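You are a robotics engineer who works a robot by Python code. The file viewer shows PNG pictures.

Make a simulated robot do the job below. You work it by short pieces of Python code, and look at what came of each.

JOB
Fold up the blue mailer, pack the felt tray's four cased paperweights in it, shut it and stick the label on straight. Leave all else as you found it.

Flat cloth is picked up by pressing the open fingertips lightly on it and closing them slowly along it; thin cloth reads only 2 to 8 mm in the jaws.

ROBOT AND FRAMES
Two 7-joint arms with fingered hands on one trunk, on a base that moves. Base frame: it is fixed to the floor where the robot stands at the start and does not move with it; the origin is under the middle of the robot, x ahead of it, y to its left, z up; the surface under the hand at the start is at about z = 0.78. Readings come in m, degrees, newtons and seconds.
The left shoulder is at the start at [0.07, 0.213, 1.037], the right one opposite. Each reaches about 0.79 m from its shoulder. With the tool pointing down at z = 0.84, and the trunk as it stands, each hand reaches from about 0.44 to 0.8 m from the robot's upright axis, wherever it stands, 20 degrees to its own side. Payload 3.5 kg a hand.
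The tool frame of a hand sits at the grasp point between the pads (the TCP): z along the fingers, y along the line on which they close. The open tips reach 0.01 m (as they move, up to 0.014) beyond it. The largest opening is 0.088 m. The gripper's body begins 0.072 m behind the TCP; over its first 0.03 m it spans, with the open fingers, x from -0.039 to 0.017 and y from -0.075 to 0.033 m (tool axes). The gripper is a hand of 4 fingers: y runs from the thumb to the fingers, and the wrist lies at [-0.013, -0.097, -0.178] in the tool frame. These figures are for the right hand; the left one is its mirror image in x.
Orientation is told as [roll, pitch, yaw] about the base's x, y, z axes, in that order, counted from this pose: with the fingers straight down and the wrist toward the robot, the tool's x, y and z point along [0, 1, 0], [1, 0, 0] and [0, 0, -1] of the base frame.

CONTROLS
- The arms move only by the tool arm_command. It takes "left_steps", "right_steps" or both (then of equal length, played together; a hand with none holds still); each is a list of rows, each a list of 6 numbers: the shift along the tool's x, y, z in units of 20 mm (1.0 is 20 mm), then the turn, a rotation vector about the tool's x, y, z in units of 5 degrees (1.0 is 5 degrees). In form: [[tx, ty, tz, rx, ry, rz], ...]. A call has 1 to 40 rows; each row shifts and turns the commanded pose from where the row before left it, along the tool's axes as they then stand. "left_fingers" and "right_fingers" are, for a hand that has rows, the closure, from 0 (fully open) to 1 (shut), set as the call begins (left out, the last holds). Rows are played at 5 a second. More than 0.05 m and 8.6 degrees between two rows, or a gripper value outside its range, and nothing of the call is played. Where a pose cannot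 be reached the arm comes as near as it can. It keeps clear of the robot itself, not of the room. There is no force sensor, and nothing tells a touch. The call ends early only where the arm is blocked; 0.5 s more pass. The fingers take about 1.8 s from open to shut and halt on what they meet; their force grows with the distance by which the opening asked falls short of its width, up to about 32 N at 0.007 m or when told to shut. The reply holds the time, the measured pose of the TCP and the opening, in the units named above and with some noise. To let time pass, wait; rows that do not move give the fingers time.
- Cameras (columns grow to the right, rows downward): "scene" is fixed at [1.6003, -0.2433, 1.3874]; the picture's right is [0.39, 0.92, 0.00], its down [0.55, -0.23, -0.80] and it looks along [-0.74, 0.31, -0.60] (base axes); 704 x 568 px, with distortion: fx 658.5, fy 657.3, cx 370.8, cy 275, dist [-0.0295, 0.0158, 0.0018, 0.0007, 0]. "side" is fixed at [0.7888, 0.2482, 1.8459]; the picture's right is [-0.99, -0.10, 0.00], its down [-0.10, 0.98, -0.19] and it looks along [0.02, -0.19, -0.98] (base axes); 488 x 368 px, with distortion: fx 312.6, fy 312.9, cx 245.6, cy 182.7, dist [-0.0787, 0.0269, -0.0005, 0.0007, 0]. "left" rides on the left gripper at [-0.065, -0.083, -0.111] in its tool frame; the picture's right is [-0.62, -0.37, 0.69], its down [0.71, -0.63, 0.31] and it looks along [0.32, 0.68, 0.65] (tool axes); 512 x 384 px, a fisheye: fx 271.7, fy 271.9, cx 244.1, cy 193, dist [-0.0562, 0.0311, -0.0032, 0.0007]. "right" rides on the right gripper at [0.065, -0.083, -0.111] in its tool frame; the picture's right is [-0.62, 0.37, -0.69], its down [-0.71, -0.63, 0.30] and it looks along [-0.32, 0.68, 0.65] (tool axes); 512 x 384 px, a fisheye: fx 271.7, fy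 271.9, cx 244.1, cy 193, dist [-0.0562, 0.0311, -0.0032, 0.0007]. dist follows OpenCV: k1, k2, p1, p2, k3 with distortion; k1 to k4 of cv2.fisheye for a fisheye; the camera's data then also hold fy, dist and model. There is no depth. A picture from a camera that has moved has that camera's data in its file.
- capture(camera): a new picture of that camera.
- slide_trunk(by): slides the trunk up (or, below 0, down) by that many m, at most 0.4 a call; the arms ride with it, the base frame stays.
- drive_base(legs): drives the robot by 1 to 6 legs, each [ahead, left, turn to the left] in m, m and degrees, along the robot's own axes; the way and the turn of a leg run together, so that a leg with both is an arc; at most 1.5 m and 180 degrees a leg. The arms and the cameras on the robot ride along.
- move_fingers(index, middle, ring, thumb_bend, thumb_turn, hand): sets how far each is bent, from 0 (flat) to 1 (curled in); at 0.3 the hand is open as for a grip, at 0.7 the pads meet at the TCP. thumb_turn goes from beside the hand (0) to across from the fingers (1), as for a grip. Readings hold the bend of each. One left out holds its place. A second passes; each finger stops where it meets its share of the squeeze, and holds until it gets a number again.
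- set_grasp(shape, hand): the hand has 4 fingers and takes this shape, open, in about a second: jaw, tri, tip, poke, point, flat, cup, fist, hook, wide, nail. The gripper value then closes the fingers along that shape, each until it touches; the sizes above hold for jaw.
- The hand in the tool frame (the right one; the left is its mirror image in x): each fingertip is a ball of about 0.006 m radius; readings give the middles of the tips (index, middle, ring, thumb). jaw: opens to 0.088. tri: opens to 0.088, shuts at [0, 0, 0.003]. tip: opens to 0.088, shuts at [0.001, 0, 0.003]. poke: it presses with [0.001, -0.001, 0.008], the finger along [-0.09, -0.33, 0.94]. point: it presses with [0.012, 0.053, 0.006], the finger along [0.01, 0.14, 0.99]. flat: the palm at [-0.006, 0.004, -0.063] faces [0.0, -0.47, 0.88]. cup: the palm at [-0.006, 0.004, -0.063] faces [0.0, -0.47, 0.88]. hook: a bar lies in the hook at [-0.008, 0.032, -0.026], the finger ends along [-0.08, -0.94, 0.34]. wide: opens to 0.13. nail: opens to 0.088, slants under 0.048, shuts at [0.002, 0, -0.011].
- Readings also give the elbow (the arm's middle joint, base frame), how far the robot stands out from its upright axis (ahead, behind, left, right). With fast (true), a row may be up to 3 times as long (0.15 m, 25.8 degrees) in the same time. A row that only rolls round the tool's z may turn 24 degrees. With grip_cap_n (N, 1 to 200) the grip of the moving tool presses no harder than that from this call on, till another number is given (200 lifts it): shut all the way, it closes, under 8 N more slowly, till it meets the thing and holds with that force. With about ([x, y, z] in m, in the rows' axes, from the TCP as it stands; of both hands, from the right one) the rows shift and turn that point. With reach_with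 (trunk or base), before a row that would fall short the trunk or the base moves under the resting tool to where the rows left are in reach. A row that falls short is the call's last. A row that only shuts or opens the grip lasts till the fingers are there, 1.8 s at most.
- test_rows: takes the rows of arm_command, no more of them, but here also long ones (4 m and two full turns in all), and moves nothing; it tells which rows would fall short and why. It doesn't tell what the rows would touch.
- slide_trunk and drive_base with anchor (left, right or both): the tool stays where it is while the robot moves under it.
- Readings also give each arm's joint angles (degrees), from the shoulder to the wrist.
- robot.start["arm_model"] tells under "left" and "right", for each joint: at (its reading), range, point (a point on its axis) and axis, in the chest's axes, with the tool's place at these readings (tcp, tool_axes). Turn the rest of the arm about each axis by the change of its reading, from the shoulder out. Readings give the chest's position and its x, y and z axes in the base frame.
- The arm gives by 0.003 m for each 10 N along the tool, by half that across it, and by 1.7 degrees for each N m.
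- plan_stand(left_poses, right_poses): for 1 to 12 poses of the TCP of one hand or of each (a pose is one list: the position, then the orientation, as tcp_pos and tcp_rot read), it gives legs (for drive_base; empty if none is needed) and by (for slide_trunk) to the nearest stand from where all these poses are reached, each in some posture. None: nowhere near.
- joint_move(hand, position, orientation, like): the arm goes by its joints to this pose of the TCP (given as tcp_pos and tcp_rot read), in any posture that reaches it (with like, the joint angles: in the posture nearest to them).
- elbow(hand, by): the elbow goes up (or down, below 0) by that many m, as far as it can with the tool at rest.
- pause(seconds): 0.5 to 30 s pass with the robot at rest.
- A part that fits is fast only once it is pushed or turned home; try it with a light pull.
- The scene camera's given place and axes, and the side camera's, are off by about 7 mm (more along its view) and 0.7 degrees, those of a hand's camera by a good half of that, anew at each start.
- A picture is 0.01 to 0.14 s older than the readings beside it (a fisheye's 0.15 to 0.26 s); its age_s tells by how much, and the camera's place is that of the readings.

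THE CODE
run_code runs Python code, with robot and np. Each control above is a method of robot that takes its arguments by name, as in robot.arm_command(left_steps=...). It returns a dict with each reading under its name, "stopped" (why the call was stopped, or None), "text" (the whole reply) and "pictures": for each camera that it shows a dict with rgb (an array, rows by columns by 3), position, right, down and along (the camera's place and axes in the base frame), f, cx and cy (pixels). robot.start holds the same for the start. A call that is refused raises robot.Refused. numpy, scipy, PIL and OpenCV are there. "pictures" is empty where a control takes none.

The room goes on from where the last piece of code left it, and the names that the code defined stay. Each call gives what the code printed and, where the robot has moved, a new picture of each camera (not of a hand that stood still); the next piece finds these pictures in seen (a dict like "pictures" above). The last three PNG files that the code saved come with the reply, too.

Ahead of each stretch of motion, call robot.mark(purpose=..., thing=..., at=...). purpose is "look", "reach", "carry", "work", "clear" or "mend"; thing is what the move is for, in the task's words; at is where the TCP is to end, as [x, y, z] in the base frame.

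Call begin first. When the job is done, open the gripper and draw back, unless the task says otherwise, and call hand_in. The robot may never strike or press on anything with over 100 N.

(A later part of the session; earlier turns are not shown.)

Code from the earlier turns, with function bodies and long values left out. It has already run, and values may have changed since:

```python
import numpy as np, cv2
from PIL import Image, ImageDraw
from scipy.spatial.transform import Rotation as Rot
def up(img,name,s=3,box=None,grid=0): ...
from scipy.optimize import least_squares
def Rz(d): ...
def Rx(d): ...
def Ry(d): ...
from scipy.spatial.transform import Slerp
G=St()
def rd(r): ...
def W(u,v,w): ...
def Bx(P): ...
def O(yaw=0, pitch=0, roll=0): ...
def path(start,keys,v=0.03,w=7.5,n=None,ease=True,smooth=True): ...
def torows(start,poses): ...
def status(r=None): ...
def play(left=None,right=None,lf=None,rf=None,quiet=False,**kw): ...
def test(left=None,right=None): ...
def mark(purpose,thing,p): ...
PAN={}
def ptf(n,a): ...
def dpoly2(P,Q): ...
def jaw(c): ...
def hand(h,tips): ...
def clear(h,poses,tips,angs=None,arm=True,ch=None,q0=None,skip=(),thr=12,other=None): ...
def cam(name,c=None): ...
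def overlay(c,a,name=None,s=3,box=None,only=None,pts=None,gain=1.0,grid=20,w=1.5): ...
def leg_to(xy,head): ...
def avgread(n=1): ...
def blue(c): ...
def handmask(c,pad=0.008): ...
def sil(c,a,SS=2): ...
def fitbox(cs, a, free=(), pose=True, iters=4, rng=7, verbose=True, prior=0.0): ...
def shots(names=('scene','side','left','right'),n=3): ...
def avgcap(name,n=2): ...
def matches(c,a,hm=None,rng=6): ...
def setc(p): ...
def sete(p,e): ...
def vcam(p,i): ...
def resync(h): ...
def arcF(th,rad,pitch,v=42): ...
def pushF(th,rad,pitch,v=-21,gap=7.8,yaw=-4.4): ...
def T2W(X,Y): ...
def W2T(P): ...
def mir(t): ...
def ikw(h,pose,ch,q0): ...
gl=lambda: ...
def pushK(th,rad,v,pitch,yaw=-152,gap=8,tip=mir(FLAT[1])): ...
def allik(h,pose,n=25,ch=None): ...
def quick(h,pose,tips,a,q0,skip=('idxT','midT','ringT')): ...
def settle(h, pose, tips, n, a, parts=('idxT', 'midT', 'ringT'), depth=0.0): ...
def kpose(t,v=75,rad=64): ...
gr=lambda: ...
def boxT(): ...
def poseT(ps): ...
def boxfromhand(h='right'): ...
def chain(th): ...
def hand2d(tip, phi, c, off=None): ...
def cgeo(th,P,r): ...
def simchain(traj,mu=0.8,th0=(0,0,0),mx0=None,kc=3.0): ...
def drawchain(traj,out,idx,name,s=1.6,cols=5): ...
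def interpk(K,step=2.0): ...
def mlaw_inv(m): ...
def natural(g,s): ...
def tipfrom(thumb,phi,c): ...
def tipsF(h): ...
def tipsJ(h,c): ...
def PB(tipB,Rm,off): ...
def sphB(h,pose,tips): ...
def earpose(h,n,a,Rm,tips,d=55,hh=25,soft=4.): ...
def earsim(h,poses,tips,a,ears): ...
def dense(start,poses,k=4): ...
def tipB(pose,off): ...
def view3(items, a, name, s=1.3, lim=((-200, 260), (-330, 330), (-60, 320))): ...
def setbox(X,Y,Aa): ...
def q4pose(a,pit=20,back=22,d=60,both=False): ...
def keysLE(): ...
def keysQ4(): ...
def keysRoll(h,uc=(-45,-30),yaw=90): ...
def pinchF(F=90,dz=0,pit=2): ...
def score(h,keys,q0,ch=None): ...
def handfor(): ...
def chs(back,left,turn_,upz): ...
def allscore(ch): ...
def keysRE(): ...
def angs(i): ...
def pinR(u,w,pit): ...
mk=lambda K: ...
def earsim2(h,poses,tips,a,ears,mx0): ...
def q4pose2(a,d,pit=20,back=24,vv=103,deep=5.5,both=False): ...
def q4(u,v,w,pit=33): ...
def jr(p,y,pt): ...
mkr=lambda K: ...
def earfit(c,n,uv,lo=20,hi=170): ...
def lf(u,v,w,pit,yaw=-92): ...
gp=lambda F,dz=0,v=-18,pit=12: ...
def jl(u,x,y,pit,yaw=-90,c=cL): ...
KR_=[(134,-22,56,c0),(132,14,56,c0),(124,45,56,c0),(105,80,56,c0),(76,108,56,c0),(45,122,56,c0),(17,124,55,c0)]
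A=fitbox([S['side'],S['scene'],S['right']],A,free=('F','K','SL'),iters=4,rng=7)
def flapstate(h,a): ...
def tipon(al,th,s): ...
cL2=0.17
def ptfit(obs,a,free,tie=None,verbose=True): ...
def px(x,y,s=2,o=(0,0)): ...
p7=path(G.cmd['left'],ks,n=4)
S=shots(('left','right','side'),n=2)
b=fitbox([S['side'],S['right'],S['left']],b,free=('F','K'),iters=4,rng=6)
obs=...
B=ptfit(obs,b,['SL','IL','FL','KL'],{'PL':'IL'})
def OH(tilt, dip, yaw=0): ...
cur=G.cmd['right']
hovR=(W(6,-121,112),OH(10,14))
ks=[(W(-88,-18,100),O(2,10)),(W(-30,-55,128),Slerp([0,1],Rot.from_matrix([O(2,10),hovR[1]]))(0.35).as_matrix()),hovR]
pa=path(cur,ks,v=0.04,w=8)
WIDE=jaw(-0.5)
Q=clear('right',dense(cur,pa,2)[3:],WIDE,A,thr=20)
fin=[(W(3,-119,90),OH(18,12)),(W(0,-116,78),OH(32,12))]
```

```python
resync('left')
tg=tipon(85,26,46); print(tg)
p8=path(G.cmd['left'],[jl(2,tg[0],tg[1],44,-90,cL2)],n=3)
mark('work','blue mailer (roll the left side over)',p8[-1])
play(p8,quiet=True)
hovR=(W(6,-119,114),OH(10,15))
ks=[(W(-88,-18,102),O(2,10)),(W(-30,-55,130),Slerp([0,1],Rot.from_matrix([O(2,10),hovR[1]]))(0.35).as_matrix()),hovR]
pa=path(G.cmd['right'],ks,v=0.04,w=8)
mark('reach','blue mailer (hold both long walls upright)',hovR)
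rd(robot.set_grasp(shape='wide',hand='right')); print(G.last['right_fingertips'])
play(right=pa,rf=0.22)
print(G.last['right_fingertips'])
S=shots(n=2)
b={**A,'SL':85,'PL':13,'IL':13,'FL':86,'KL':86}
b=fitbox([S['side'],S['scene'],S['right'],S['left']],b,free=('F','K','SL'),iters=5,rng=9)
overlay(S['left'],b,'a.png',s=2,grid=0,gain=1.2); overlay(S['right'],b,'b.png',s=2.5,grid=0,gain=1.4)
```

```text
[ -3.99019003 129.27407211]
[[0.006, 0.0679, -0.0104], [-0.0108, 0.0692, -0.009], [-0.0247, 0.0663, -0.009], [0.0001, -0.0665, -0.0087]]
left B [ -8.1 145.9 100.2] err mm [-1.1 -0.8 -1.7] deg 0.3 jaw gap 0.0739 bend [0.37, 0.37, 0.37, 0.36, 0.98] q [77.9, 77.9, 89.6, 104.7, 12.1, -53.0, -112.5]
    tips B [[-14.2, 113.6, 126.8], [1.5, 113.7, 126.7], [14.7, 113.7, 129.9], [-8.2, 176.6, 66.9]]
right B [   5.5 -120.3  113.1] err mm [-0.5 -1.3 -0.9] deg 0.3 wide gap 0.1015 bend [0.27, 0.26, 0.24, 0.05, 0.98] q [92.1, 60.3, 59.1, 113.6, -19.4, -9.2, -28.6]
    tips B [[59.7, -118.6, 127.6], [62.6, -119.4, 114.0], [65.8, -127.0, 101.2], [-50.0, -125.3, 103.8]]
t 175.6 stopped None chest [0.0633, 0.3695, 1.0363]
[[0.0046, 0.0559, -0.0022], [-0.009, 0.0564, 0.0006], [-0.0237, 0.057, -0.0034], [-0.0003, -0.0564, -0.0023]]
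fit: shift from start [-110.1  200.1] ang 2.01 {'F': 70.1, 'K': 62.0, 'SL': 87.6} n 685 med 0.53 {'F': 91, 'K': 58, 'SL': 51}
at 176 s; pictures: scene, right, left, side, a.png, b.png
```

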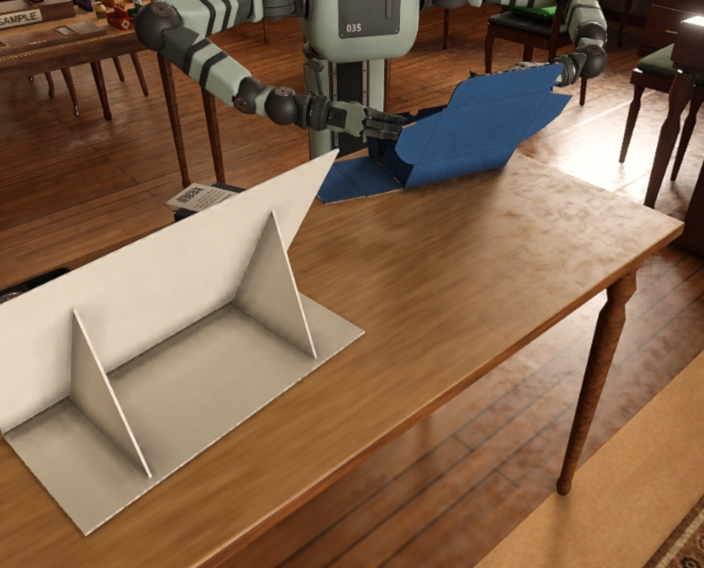

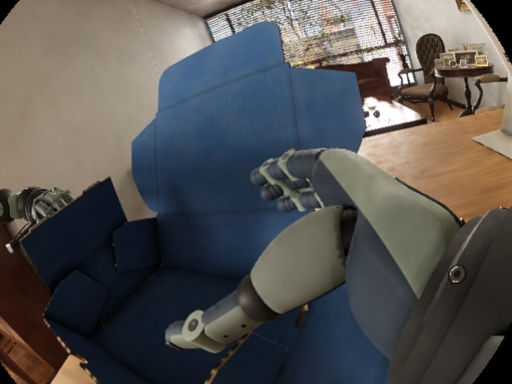

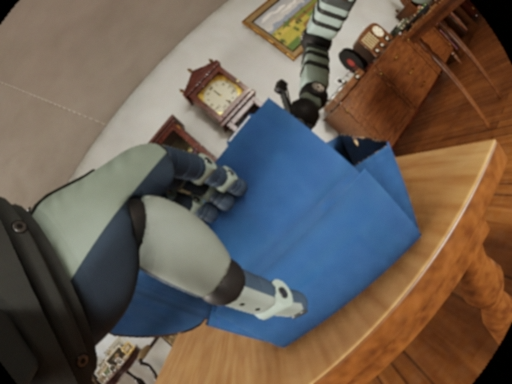

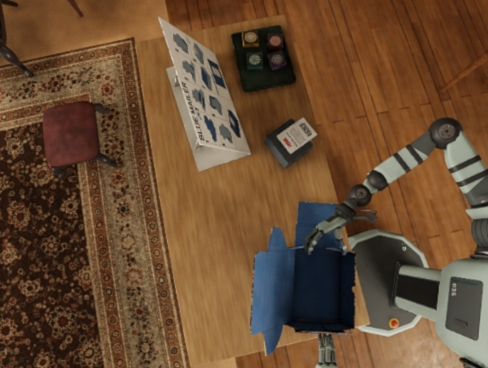

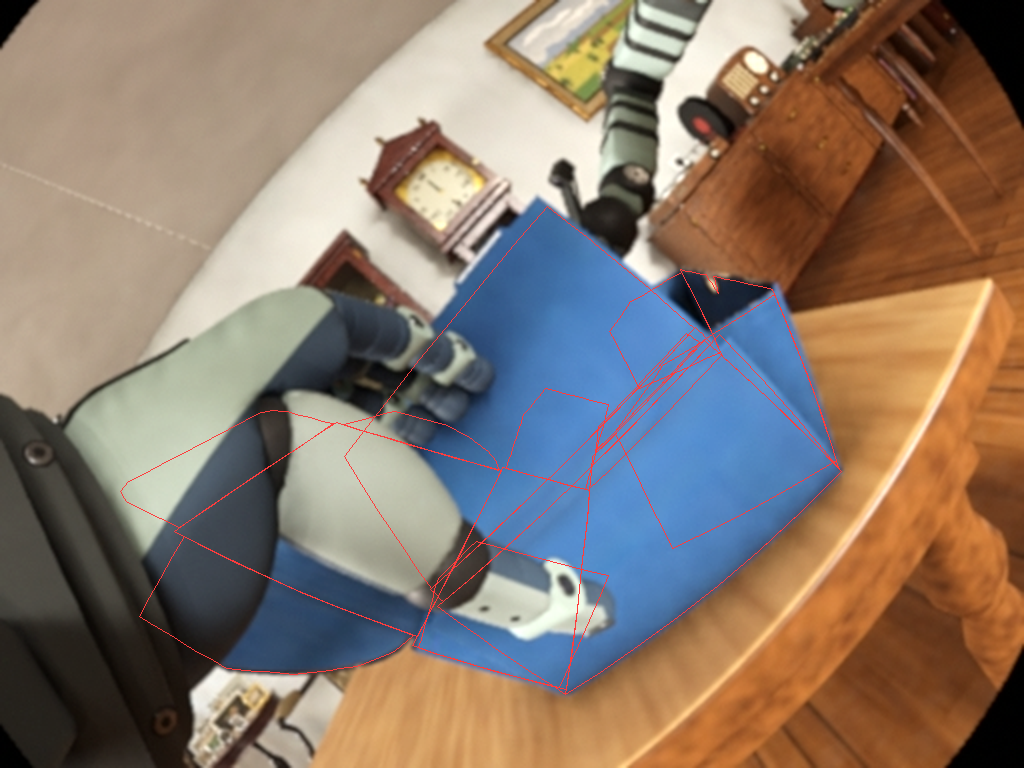

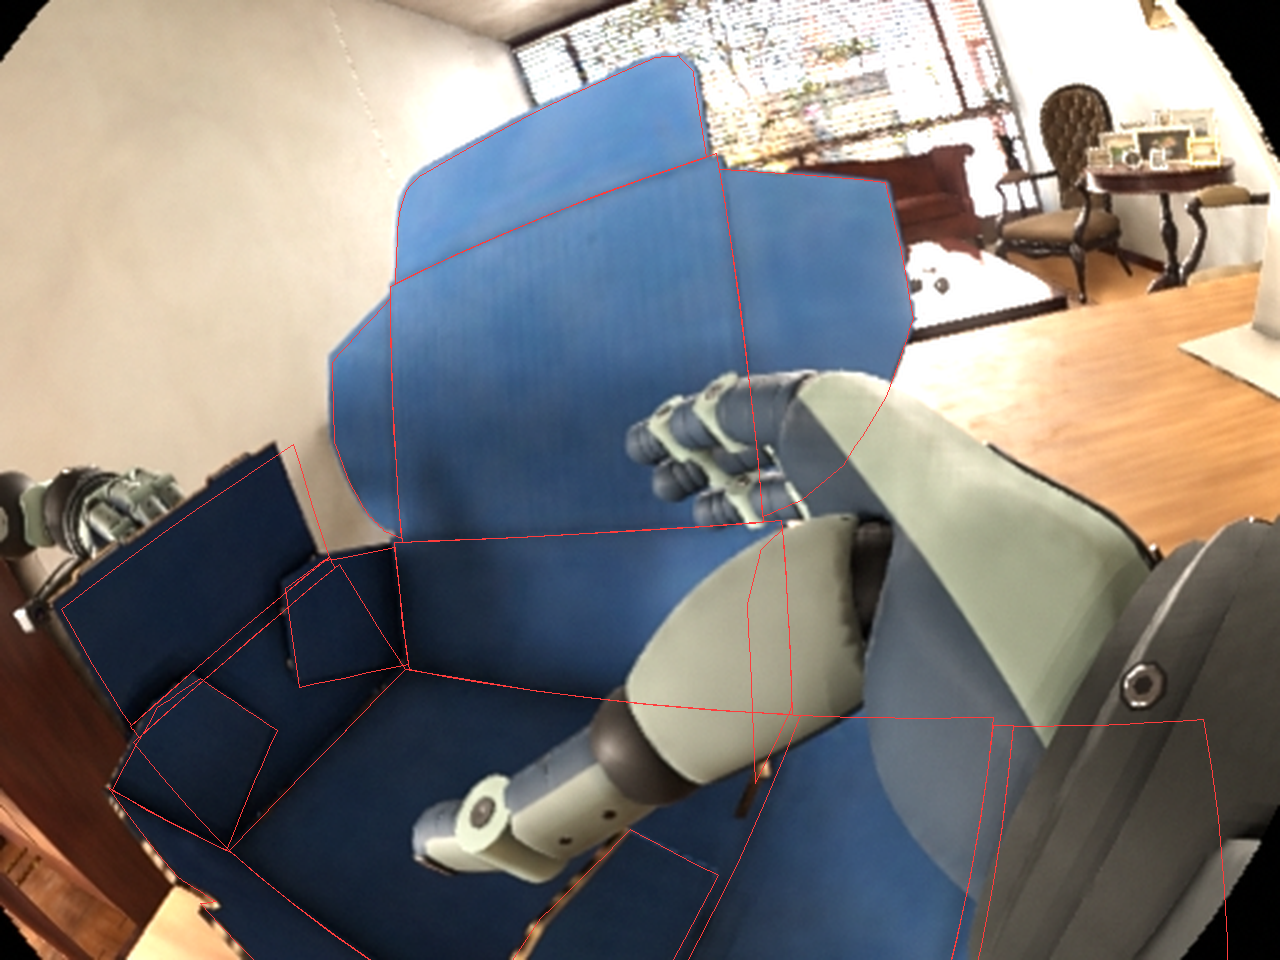

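```python
A.update(b); resync('right')
obs=[(S['left'],'IL',(-70,272.5,0),px(538,198)),(S['left'],'SL',(-77,193,0),px(727,338)),(S['right'],'IL',(70,272.5,3),px(277,444,2.5)),(S['right'],'IL',(-70,272.5,3),px(52,604,2.5)),
     (S['right'],'FR',(-133,-187,1.5),px(627,827,2.5)),(S['right'],'KR',(81,-187,1.5),px(765,772,2.5))]
A.update(ptfit(obs,A,['SL','IL','FR','KR'],{'PL':'IL'})); flapstate('left',A)
def tipsW(c):
    hs=6.3+64.3*(1-c); dz=np.interp(hs,[6,30,45,50,56.5,68],[3,3.8,3,2,-1,-9])
    return np.array([[4.8,hs-.5,dz-1],[-9.3,hs,dz],[-23.5,hs+.4,dz-3],[0,-hs,dz]])/1000
def axis_pts(pose,tips,which):
    S_,N=hand('right',tips); k=np.where(np.char.startswith(N,'ring') if which=='ring' else np.isin(N,['th','thT']))[0]
    P=S_[k,:3][-6:]; P=np.linspace(P[0],P[-1],30); return Bx(P@pose[1].T+pose[0])
def econt(n,a,P):
    Rm,t=ptf(n,a); q=(P-t)@Rm; d=np.hypot(dpoly2(q[:,:2],PAN[n]),np.maximum(np.abs(q[:,2]-1.5)-1.5,0)); j=d.argmin()
    return d[j]-6.2,q[j],j
def cross(n,a,P):
    Rm,t=ptf(n,a); q=(P-t)@Rm; z=q[:,2]-1.5; s=z[0]/(z[0]-z[-1]); x=q[0]+(q[-1]-q[0])*s
    return np.array([abs(x[1])-114.5,abs(x[0])-77]),(1-s)*np.linalg.norm(P[-1]-P[0])
def q6(F,K,dF,dK,deep,x0,dip=15):
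    a={**A,'F':F,'K':K}; nn=np.array([np.sin(np.radians(27.5)),np.cos(np.radians(27.5))])
    def res(p):
        ps=(W(*p[:3]),OH(p[3],dip)); tp=tipsW(p[4]); r=[]; back=[]
        for n,wh,d in (('FR','th',dF),('KR','ring',dK)):
            x,bk=cross(n,a,axis_pts(ps,tp,wh)); r+=list(x-(np.array([d,56+(72-d)*0.52])+nn*(6.5-deep))); back.append(bk)
        return np.r_[r,min(back)*0.7+0.3*max(back)-15]
    sol=least_squares(res,x0,x_scale=[1,1,1,1,0.01]); return sol.x,np.abs(res(sol.x)).max()
x=np.array([6,-112,95,12,0.25]); Q6=[]
for F,K,dF,dK,deep in [(70,62,54,54,0),(74,68,55,55,1.5),(80,76,56,56,2),(86,84,57,57,2),(91,91,57,57,2.5)]:
    x,e=q6(F,K,dF,dK,deep,x); Q6.append(x); ps=(W(*x[:3]),OH(x[3],15)); tp=tipsW(x[4])
    print(F,K,np.round(x,2),round(e,2),'tips',np.round(Bx(tp[2:]@ps[1].T+ps[0])).tolist())
    clear('right',[ps],tp,{**A,'F':F,'K':K},arm=False,skip=('th','thT','ring','ringT'),thr=16)
```

```text
{'SL': 82.3, 'IL': 12.2, 'FR': 80.9, 'KR': 75.8} [-1.  -0.5 -0.4  1.   0.9  0.4  1.3 -0.5 -0.2  0.4  0.   4.7]
th [82.3 12.2 12.2] tips xy [[7.2, 126.8], [7.0, 126.7], [6.9, 129.9], [70.1, 66.9]] gap [ 2.7  2.6  3.3 53.2] seg [2 2 2 0] s [42. 42. 45. 74.]
70 62 [   3.26 -104.63   95.34   13.11    0.15] 0.0 tips [[68.0, -114.0, 88.0], [-56.0, -112.0, 83.0]]
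right clear: KR/mid 12@0, FR/thb 16@0
74 68 [   0.89 -109.55   92.64   15.65    0.32] 0.0 tips [[56.0, -113.0, 84.0], [-47.0, -111.0, 79.0]]
right clear: KR/mid 11@0
80 76 [  -1.86 -110.49   87.36   20.47    0.59] 0.0 tips [[37.0, -113.0, 77.0], [-32.0, -110.0, 75.0]]
right clear: KR/mid 11@0
86 84 [  -5.11 -111.28   80.49   28.31    0.82] 0.0 tips [[22.0, -114.0, 69.0], [-21.0, -110.0, 72.0]]
right clear: KR/mid 11@0
91 91 [  -8.1  -112.01   73.03   38.46    0.99] 0.0 tips [[12.0, -116.0, 60.0], [-14.0, -110.0, 68.0]]
right clear: table/wrist 10@0, KR/mid 10@0, IR/wrist 12@0, FR/midT 15@0, FR/mid 15@0, FR/thb 16@0
at 176 s; pictures: none, as the robot has not moved
```

```python
x=np.array([6,-108,95,12,0.1]); Q6=[]
for F,K,dF,dK,deep in [(70,62,50,51,0),(74,68,50,51,2),(80,76,50,51,2.5),(86,84,51,51,2.5),(91,91,51,51,3)]:
    x,e=q6(F,K,dF,dK,deep,x,dip=15); Q6.append(x); ps=(W(*x[:3]),OH(x[3],15)); tp=tipsW(x[4])
    print(F,K,np.round(x,2),round(e,2),'tips',np.round(Bx(tp[2:]@ps[1].T+ps[0])).tolist())
    clear('right',[ps],tp,{**A,'F':F,'K':K},arm=False,skip=('th','thT','ring','ringT'),thr=16)
q6p=lambda x,dz=0:(W(x[0],x[1],x[2]+dz),OH(x[3],15))
test(right=path(G.cmd['right'],[q6p(x) for x in Q6],v=0.01))
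```

```text
70 62 [ 2.8900e+00 -1.0128e+02  9.4980e+01  1.1970e+01  7.0000e-02] 0.0 tips [[73.0, -114.0, 89.0], [-62.0, -112.0, 84.0]]
right clear: KR/mid 13@0, FR/thb 14@0
74 68 [   0.57 -106.39   92.44   13.77    0.22] 0.0 tips [[62.0, -113.0, 85.0], [-54.0, -111.0, 80.0]]
right clear: KR/mid 11@0, FR/thb 15@0
80 76 [  -1.53 -109.04   88.84   17.01    0.45] 0.0 tips [[46.0, -111.0, 79.0], [-41.0, -109.0, 76.0]]
right clear: KR/mid 10@0
86 84 [  -3.77 -109.78   83.36   22.25    0.68] 0.0 tips [[30.0, -112.0, 72.0], [-29.0, -109.0, 73.0]]
right clear: KR/mid 11@0
91 91 [  -6.22 -110.16   77.23   27.81    0.85] 0.0 tips [[19.0, -113.0, 65.0], [-21.0, -109.0, 69.0]]
right clear: KR/mid 10@0
every row is in reach
right fingertips at the last pose, as now bent (base frame): [[0.575, 0.257, 0.888], [0.582, 0.256, 0.876], [0.589, 0.249, 0.865], [0.478, 0.239, 0.833]]
at 176 s; pictures: scene, side
```

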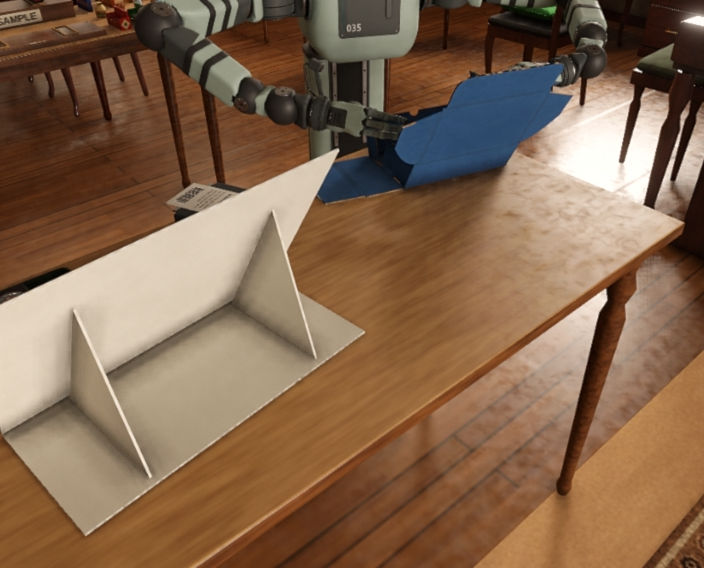

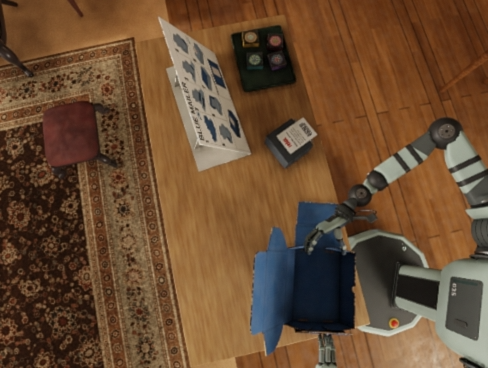

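```python
mark('work','blue mailer (hold both long walls upright)',q6p(Q6[-1]))
pa=path(G.cmd['right'],[q6p(Q6[0],7),q6p(Q6[0],-2)],v=0.01)
play(right=pa,rf=0.08,quiet=True)
pb=path(pa[-1],[q6p(Q6[1],-0.5),q6p(Q6[2],-0.5)],n=4,ease=False)
play(right=pb,rf=0.46)
S=shots(n=1)
b={**A,'F':80,'K':76}
b=fitbox([S['side'],S['scene'],S['right'],S['left']],b,free=('F','K'),iters=5,rng=11)
overlay(S['right'],b,'b.png',s=2.5,grid=0,gain=1.4)
```

```text
left B [ -8.6 157.5 100.2] err mm [-1.3 -0.7 -1.7] deg 0.3 jaw gap 0.0744 bend [0.37, 0.37, 0.37, 0.36, 0.98] q [77.9, 78.0, 89.6, 104.7, 12.2, -53.1, -112.4]
    tips B [[-13.8, 124.1, 126.9], [0.6, 125.1, 126.7], [13.8, 125.0, 129.9], [-8.2, 188.2, 66.9]]
right B [  -1.9 -109.4   90.8] err mm [-0.4 -0.4  2.5] deg 0.4 wide gap 0.0744 bend [0.38, 0.38, 0.38, 0.35, 0.96] q [86.0, 58.2, 59.3, 109.1, -26.1, -14.6, -36.4]
    tips B [[35.9, -100.6, 105.9], [40.2, -106.0, 92.8], [44.6, -112.6, 80.8], [-44.8, -108.9, 79.9]]
t 177.7 stopped None chest [0.0626, 0.3691, 1.0353]
fit: shift from start [-110.7  198.5] ang 2.14 {'F': 77.9, 'K': 70.5} n 621 med 0.51 {'F': 62, 'K': 56}
at 178 s; pictures: scene, right, side, b.png
```

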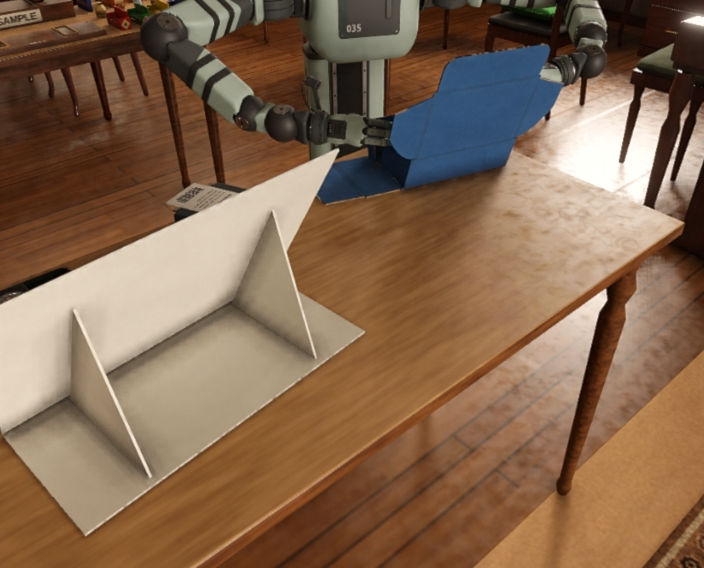

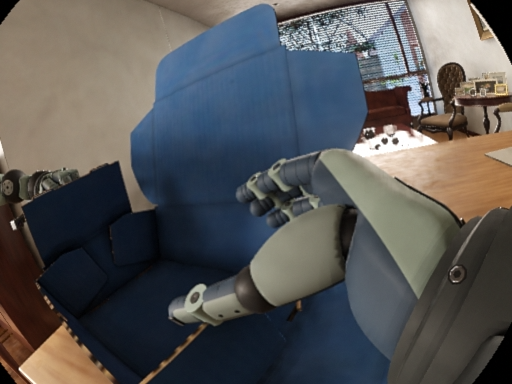

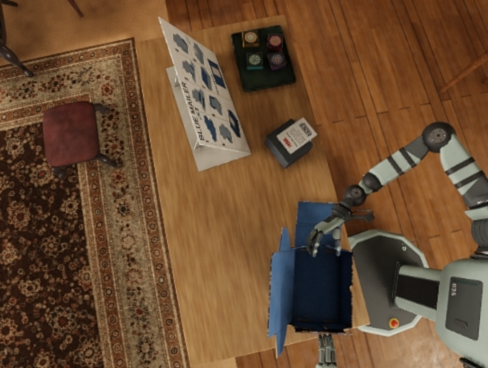

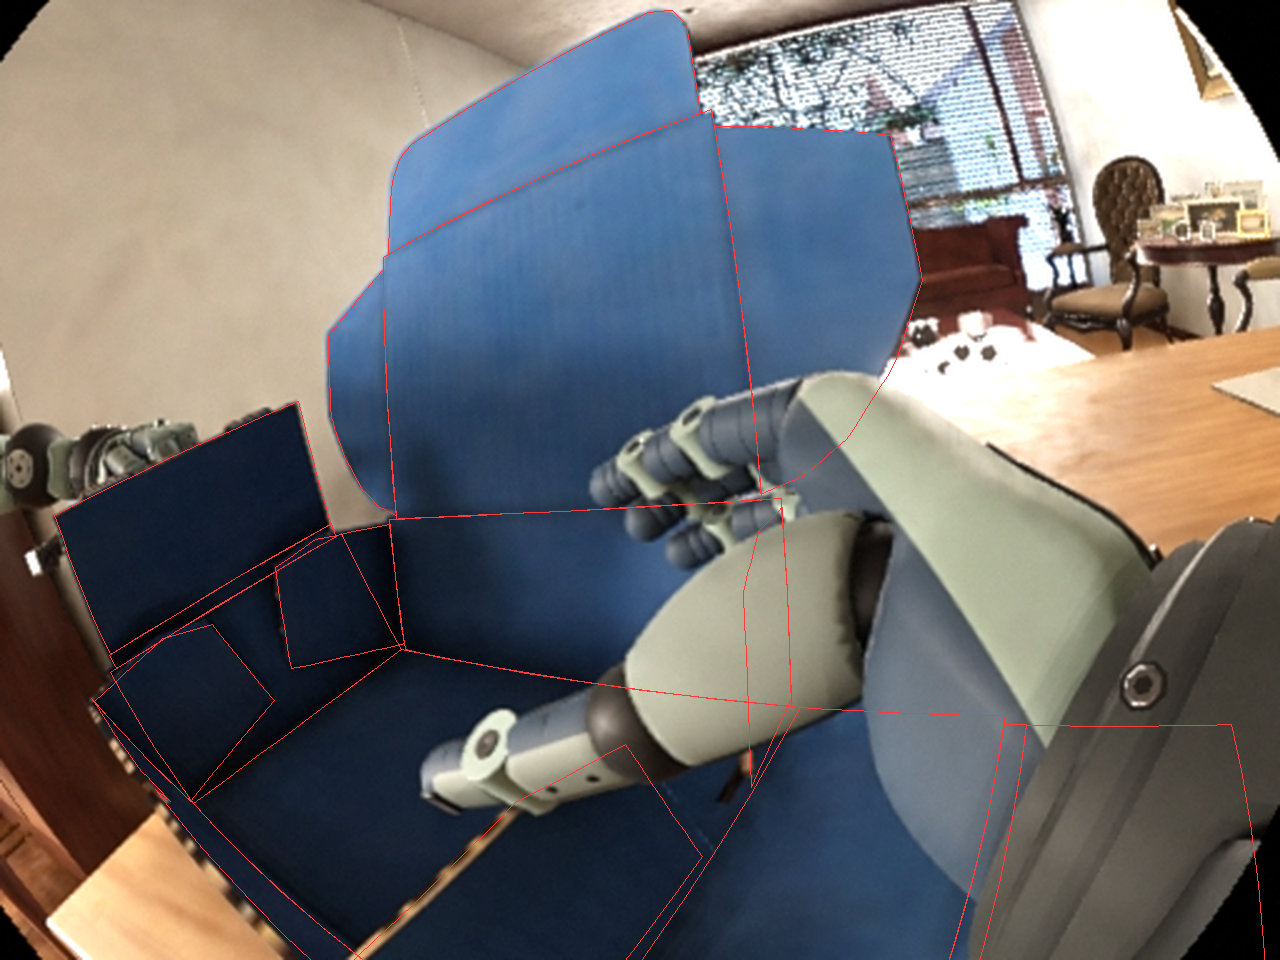

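```python
A.update(b)
pb=path(G.cmd['right'],[q6p(Q6[2],-3.5),q6p(Q6[3],-3.5),q6p(Q6[4],-4)],n=5,ease=False)
play(right=pb[:1],quiet=True)
play(right=pb[1:],rf=0.83)
S=shots(n=1)
b={**A,'F':89,'K':87}
b=fitbox([S['side'],S['scene'],S['right'],S['left']],b,free=('F','K'),iters=5,rng=11)
overlay(S['right'],b,'b.png',s=2.5,grid=0,gain=1.4); overlay(S['left'],b,'a.png',s=2,grid=0,gain=1.2)
```

```text
left B [ -8.7 158.9 100.4] err mm [-1.7 -0.9 -1.5] deg 0.3 jaw gap 0.0733 bend [0.37, 0.37, 0.37, 0.36, 0.98] q [77.9, 77.9, 89.6, 104.6, 12.2, -53.1, -112.4]
    tips B [[-13.8, 126.4, 127.2], [-0.8, 125.8, 128.3], [13.6, 126.3, 130.1], [-8.2, 189.6, 67.1]]
right B [  -4.8 -111.9   79.5] err mm [ 1.5 -1.8  6.3] deg 0.8 wide gap 0.0216 bend [0.65, 0.62, 0.59, 0.62, 1.0] q [80.7, 55.7, 58.8, 103.1, -35.7, -22.2, -44.9]
    tips B [[3.8, -107.1, 89.4], [12.7, -109.9, 77.4], [22.2, -115.6, 68.9], [-13.4, -111.6, 76.8]]
t 179.9 stopped None chest [0.0624, 0.3686, 1.0358]
fit: shift from start [-110.6  198.9] ang 2.34 {'F': 81.9, 'K': 84.5} n 647 med 0.54 {'F': 73, 'K': 77}
at 180 s; pictures: scene, right, side, b.png, a.png
```

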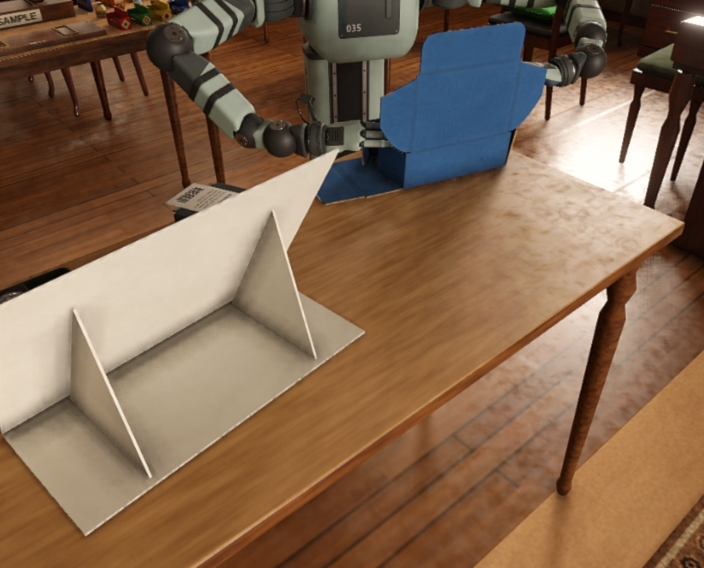

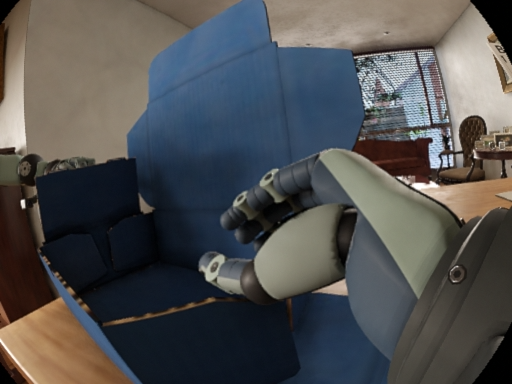

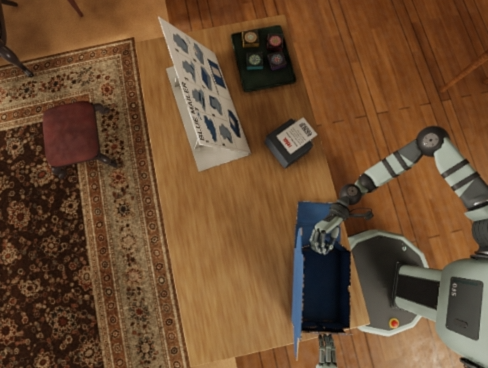

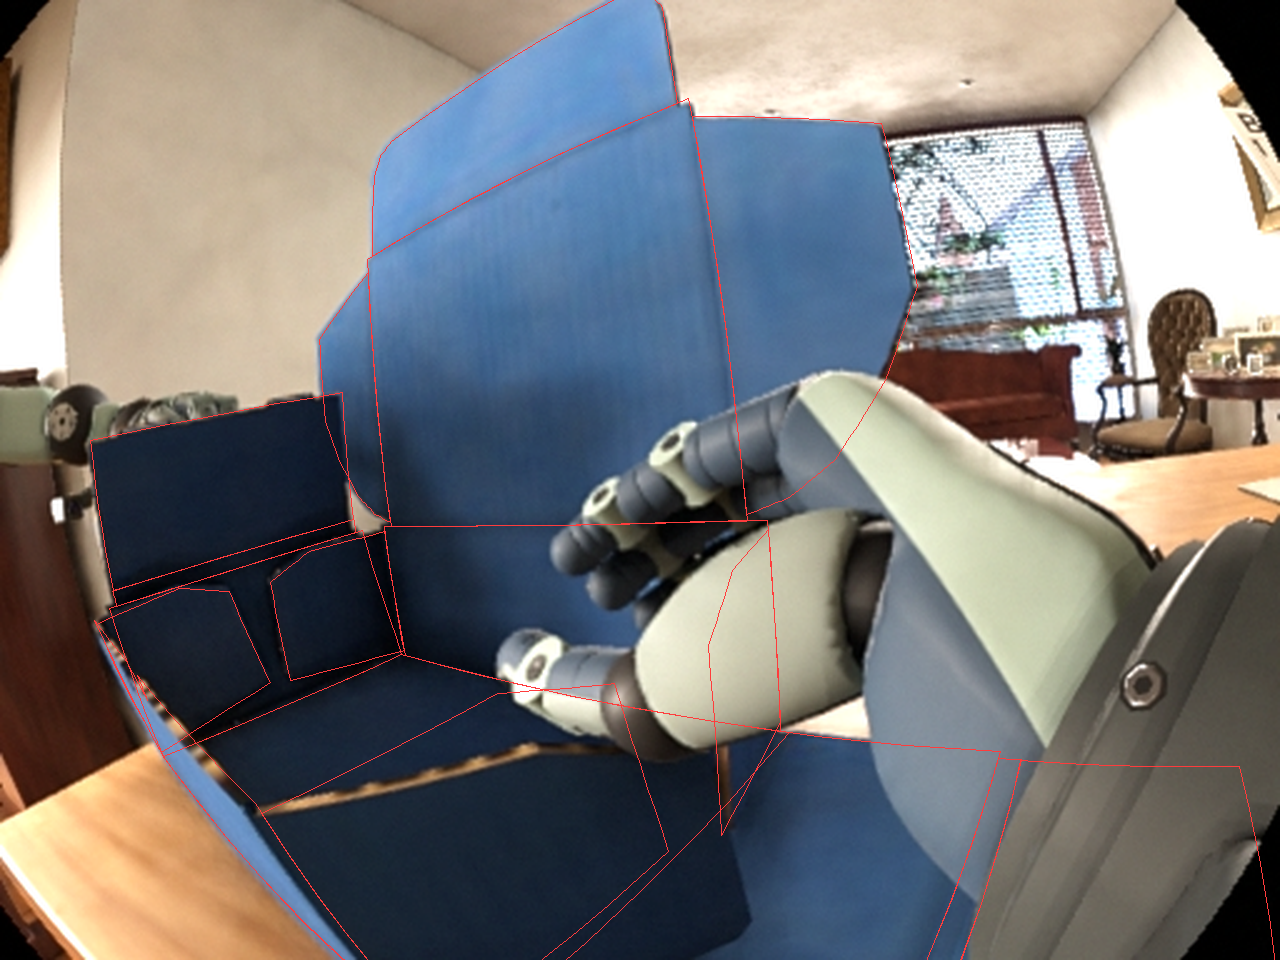

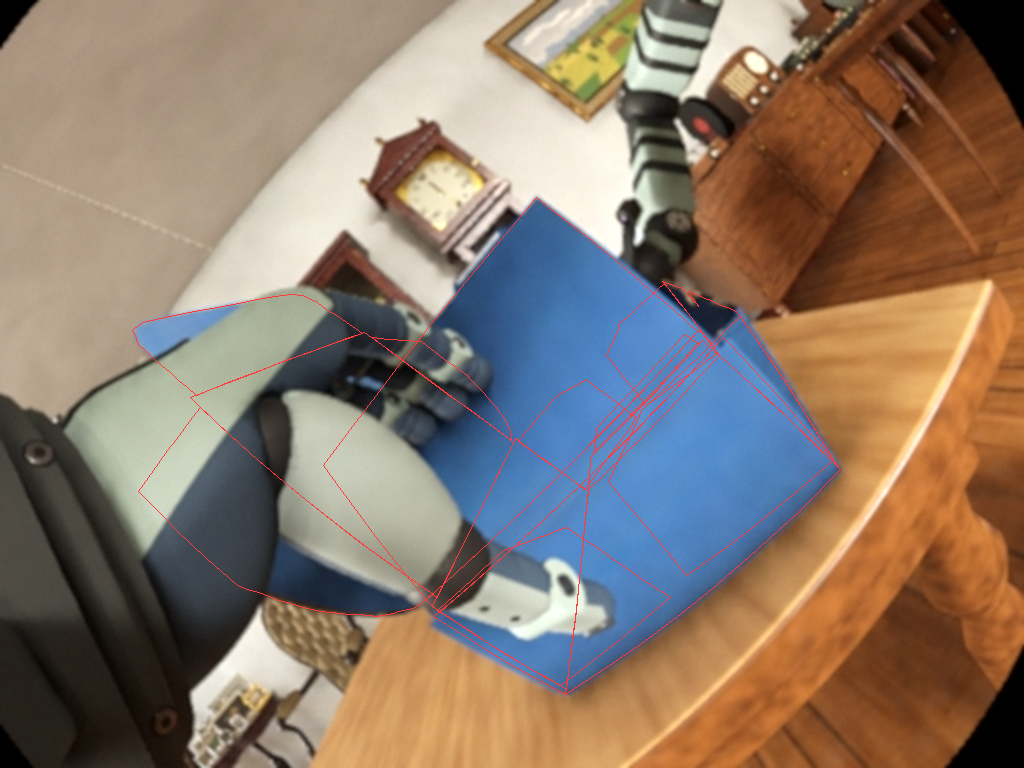

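```python
import inspect
import types,dis
fn=[k for k,v in globals().items() if isinstance(v,types.FunctionType) and v.__globals__ is globals()]
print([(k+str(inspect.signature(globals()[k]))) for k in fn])
status(); print(G.C,G.A); print({k:round(v,1) for k,v in b.items()}); print(KR_); print(Q6)
print(G.last['text'])
```

```text
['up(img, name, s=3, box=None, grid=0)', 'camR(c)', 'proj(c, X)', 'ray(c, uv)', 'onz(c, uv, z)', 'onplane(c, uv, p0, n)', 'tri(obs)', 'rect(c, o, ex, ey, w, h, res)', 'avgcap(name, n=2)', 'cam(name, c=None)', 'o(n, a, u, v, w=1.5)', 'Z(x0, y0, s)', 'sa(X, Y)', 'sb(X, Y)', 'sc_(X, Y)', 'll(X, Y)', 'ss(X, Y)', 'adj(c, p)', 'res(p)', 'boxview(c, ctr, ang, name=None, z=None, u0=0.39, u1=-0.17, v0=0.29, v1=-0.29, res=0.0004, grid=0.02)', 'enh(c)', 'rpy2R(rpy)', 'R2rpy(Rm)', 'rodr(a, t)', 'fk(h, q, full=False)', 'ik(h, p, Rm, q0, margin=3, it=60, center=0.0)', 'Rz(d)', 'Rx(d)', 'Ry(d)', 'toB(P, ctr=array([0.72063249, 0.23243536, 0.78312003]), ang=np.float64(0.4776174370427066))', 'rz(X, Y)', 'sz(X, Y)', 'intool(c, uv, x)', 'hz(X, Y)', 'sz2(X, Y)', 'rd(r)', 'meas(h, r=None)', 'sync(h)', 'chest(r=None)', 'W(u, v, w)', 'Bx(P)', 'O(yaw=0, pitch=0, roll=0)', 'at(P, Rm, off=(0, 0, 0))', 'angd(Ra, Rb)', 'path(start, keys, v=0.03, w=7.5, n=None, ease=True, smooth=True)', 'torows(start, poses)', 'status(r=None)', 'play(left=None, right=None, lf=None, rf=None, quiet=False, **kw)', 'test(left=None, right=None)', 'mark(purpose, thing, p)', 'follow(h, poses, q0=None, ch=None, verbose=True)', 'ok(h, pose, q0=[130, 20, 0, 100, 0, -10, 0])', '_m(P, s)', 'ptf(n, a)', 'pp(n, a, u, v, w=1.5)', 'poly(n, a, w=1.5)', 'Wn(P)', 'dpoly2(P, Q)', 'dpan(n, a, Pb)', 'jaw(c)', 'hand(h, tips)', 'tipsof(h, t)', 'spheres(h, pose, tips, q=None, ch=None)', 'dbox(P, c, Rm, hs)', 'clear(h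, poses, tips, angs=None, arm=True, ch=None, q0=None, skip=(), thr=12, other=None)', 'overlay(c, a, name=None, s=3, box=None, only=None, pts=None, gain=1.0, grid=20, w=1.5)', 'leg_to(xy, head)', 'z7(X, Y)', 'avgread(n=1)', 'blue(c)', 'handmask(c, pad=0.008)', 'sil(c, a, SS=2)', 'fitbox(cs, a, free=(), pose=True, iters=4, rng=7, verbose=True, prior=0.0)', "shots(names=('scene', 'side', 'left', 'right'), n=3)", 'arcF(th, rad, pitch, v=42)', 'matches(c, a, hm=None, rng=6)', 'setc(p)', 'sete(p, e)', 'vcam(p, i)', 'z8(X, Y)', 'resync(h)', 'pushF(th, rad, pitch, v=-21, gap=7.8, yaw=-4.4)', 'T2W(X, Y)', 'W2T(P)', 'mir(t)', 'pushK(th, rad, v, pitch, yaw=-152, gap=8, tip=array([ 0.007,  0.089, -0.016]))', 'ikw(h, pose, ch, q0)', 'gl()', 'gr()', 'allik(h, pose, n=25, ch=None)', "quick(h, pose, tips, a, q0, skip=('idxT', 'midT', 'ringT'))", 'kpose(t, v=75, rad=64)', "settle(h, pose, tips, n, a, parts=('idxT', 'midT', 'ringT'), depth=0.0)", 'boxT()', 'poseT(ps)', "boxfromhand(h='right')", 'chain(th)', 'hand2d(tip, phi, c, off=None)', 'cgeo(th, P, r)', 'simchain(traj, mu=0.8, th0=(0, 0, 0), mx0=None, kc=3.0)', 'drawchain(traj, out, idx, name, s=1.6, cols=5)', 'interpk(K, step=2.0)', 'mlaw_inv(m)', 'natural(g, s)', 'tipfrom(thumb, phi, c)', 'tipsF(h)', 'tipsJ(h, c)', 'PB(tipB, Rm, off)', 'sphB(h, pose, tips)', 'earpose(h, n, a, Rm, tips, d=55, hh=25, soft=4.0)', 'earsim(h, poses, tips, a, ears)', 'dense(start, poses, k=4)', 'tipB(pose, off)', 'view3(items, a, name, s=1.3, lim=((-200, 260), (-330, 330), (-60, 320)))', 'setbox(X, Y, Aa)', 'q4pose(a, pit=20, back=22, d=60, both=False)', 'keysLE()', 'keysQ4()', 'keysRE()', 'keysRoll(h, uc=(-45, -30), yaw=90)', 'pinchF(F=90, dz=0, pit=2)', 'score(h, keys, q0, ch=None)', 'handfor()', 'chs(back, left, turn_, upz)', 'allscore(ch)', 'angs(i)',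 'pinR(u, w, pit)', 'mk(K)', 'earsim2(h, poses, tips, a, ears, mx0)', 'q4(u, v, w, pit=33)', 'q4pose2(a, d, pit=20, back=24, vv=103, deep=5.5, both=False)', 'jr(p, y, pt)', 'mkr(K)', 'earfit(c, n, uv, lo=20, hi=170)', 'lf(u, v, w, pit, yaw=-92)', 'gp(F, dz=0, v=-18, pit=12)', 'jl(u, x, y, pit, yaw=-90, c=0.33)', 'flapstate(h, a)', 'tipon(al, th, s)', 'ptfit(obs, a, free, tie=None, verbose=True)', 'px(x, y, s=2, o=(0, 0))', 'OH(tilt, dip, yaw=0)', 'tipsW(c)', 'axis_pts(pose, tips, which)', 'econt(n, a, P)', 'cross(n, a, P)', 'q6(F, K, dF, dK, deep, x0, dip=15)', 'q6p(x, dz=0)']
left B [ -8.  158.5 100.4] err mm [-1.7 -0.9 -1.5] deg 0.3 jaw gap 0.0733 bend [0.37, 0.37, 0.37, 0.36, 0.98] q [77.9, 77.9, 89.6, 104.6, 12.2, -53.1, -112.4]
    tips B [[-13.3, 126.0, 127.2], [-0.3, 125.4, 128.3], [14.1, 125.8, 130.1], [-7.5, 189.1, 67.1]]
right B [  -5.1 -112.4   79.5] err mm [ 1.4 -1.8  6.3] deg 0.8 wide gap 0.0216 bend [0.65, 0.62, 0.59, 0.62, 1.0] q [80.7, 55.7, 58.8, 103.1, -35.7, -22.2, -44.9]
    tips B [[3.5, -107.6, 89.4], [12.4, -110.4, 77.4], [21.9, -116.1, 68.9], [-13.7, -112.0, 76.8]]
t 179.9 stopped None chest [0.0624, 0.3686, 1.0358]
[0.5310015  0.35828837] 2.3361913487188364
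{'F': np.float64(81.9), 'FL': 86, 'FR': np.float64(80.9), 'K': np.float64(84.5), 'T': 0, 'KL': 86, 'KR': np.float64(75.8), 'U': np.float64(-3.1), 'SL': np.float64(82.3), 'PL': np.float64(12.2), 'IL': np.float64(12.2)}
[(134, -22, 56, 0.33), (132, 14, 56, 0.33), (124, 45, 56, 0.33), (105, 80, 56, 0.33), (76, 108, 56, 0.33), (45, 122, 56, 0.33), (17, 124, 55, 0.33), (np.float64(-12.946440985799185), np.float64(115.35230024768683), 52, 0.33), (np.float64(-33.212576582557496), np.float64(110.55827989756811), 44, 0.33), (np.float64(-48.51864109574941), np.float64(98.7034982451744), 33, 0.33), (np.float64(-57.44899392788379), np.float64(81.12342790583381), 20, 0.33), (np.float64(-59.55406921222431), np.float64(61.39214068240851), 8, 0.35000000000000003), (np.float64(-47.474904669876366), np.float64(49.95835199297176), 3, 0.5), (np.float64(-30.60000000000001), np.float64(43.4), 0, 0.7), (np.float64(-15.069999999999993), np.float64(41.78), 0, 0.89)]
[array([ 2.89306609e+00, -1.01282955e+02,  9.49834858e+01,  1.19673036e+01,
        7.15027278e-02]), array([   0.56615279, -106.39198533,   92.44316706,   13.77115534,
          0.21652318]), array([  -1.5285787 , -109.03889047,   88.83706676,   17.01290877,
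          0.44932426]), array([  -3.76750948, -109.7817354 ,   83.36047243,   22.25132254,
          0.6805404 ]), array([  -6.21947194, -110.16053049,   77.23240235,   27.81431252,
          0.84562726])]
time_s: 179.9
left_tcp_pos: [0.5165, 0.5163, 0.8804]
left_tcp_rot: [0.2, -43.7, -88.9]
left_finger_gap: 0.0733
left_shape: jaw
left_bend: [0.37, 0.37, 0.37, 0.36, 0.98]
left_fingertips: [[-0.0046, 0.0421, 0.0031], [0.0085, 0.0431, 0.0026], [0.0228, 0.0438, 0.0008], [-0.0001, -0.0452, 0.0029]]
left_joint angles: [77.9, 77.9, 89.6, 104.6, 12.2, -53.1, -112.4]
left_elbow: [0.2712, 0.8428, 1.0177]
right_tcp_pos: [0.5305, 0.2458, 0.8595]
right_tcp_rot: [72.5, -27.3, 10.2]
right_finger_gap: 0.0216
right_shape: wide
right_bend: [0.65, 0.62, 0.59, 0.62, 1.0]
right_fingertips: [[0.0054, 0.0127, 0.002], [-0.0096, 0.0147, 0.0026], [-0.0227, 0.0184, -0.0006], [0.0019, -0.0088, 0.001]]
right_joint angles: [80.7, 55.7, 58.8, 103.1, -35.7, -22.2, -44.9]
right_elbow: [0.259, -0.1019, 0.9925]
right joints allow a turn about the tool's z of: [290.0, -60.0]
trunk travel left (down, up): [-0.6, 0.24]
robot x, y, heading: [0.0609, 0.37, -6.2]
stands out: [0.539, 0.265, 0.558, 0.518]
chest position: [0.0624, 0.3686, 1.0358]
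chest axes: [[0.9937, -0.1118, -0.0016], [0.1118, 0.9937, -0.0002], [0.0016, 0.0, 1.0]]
at 180 s; pictures: none, as the robot has not moved
```

```python
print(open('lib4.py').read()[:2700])
S=shots()
overlay(S['scene'],None,'a.png',s=2.5,box=(300,120,704,420))
overlay(S['side'],b,'b.png',s=4,box=(200,90,440,300))
im=Image.new('RGB',(2048,768)); im.paste(up(S['left']['rgb'],None,2),(0,0)); im.paste(up(S['right']['rgb'],None,2),(1024,0)); im.save('c.png')
```

```text
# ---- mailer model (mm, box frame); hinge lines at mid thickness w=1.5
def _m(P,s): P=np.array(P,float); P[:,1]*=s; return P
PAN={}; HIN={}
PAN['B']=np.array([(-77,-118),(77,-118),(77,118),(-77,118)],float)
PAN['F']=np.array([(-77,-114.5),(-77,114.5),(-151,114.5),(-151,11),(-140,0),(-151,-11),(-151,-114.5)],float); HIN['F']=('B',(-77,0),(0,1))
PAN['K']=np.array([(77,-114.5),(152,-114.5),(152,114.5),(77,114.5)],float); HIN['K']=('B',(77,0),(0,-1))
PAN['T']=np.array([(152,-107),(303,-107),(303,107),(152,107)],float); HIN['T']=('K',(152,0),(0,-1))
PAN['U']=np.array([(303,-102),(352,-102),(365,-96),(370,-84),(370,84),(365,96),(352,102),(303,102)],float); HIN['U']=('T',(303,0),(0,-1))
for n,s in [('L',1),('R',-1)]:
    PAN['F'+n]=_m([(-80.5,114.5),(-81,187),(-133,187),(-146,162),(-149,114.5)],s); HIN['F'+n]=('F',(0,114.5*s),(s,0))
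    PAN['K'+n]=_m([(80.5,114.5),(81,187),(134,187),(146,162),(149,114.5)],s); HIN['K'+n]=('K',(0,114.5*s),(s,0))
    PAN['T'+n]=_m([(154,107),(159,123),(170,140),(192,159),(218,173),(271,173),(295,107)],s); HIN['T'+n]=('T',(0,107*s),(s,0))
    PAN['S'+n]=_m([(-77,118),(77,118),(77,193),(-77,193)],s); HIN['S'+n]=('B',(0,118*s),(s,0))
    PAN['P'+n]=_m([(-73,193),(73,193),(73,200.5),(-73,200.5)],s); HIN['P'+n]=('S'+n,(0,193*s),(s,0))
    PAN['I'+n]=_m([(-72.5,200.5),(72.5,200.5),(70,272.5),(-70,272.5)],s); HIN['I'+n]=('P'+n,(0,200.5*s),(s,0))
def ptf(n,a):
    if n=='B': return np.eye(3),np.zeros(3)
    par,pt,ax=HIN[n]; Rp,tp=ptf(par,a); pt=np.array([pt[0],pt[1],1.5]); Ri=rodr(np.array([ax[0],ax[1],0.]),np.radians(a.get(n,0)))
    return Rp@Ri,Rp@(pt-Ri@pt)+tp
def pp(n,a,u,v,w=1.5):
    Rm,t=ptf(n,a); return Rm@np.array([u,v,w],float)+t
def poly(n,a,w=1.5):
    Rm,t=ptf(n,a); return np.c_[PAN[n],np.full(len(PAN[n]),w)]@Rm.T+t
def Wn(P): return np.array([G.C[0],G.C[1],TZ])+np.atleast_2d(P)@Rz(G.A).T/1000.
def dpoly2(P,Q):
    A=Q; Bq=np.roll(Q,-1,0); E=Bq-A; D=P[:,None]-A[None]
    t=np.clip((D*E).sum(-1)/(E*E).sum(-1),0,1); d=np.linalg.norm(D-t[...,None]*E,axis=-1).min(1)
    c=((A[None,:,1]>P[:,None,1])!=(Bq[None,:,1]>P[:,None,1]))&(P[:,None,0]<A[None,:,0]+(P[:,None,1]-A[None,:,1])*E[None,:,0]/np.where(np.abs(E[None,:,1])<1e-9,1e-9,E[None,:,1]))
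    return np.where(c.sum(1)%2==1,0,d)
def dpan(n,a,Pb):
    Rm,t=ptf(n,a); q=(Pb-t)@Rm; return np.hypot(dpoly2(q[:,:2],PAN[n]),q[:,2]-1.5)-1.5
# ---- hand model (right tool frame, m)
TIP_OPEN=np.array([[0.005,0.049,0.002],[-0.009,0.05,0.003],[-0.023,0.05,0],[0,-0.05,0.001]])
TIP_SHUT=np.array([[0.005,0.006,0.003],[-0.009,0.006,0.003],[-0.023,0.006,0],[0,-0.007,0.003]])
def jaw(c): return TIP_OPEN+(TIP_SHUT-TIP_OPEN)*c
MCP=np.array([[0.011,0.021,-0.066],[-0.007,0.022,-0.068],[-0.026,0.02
at 180 s; pictures: a.png, b.png
```

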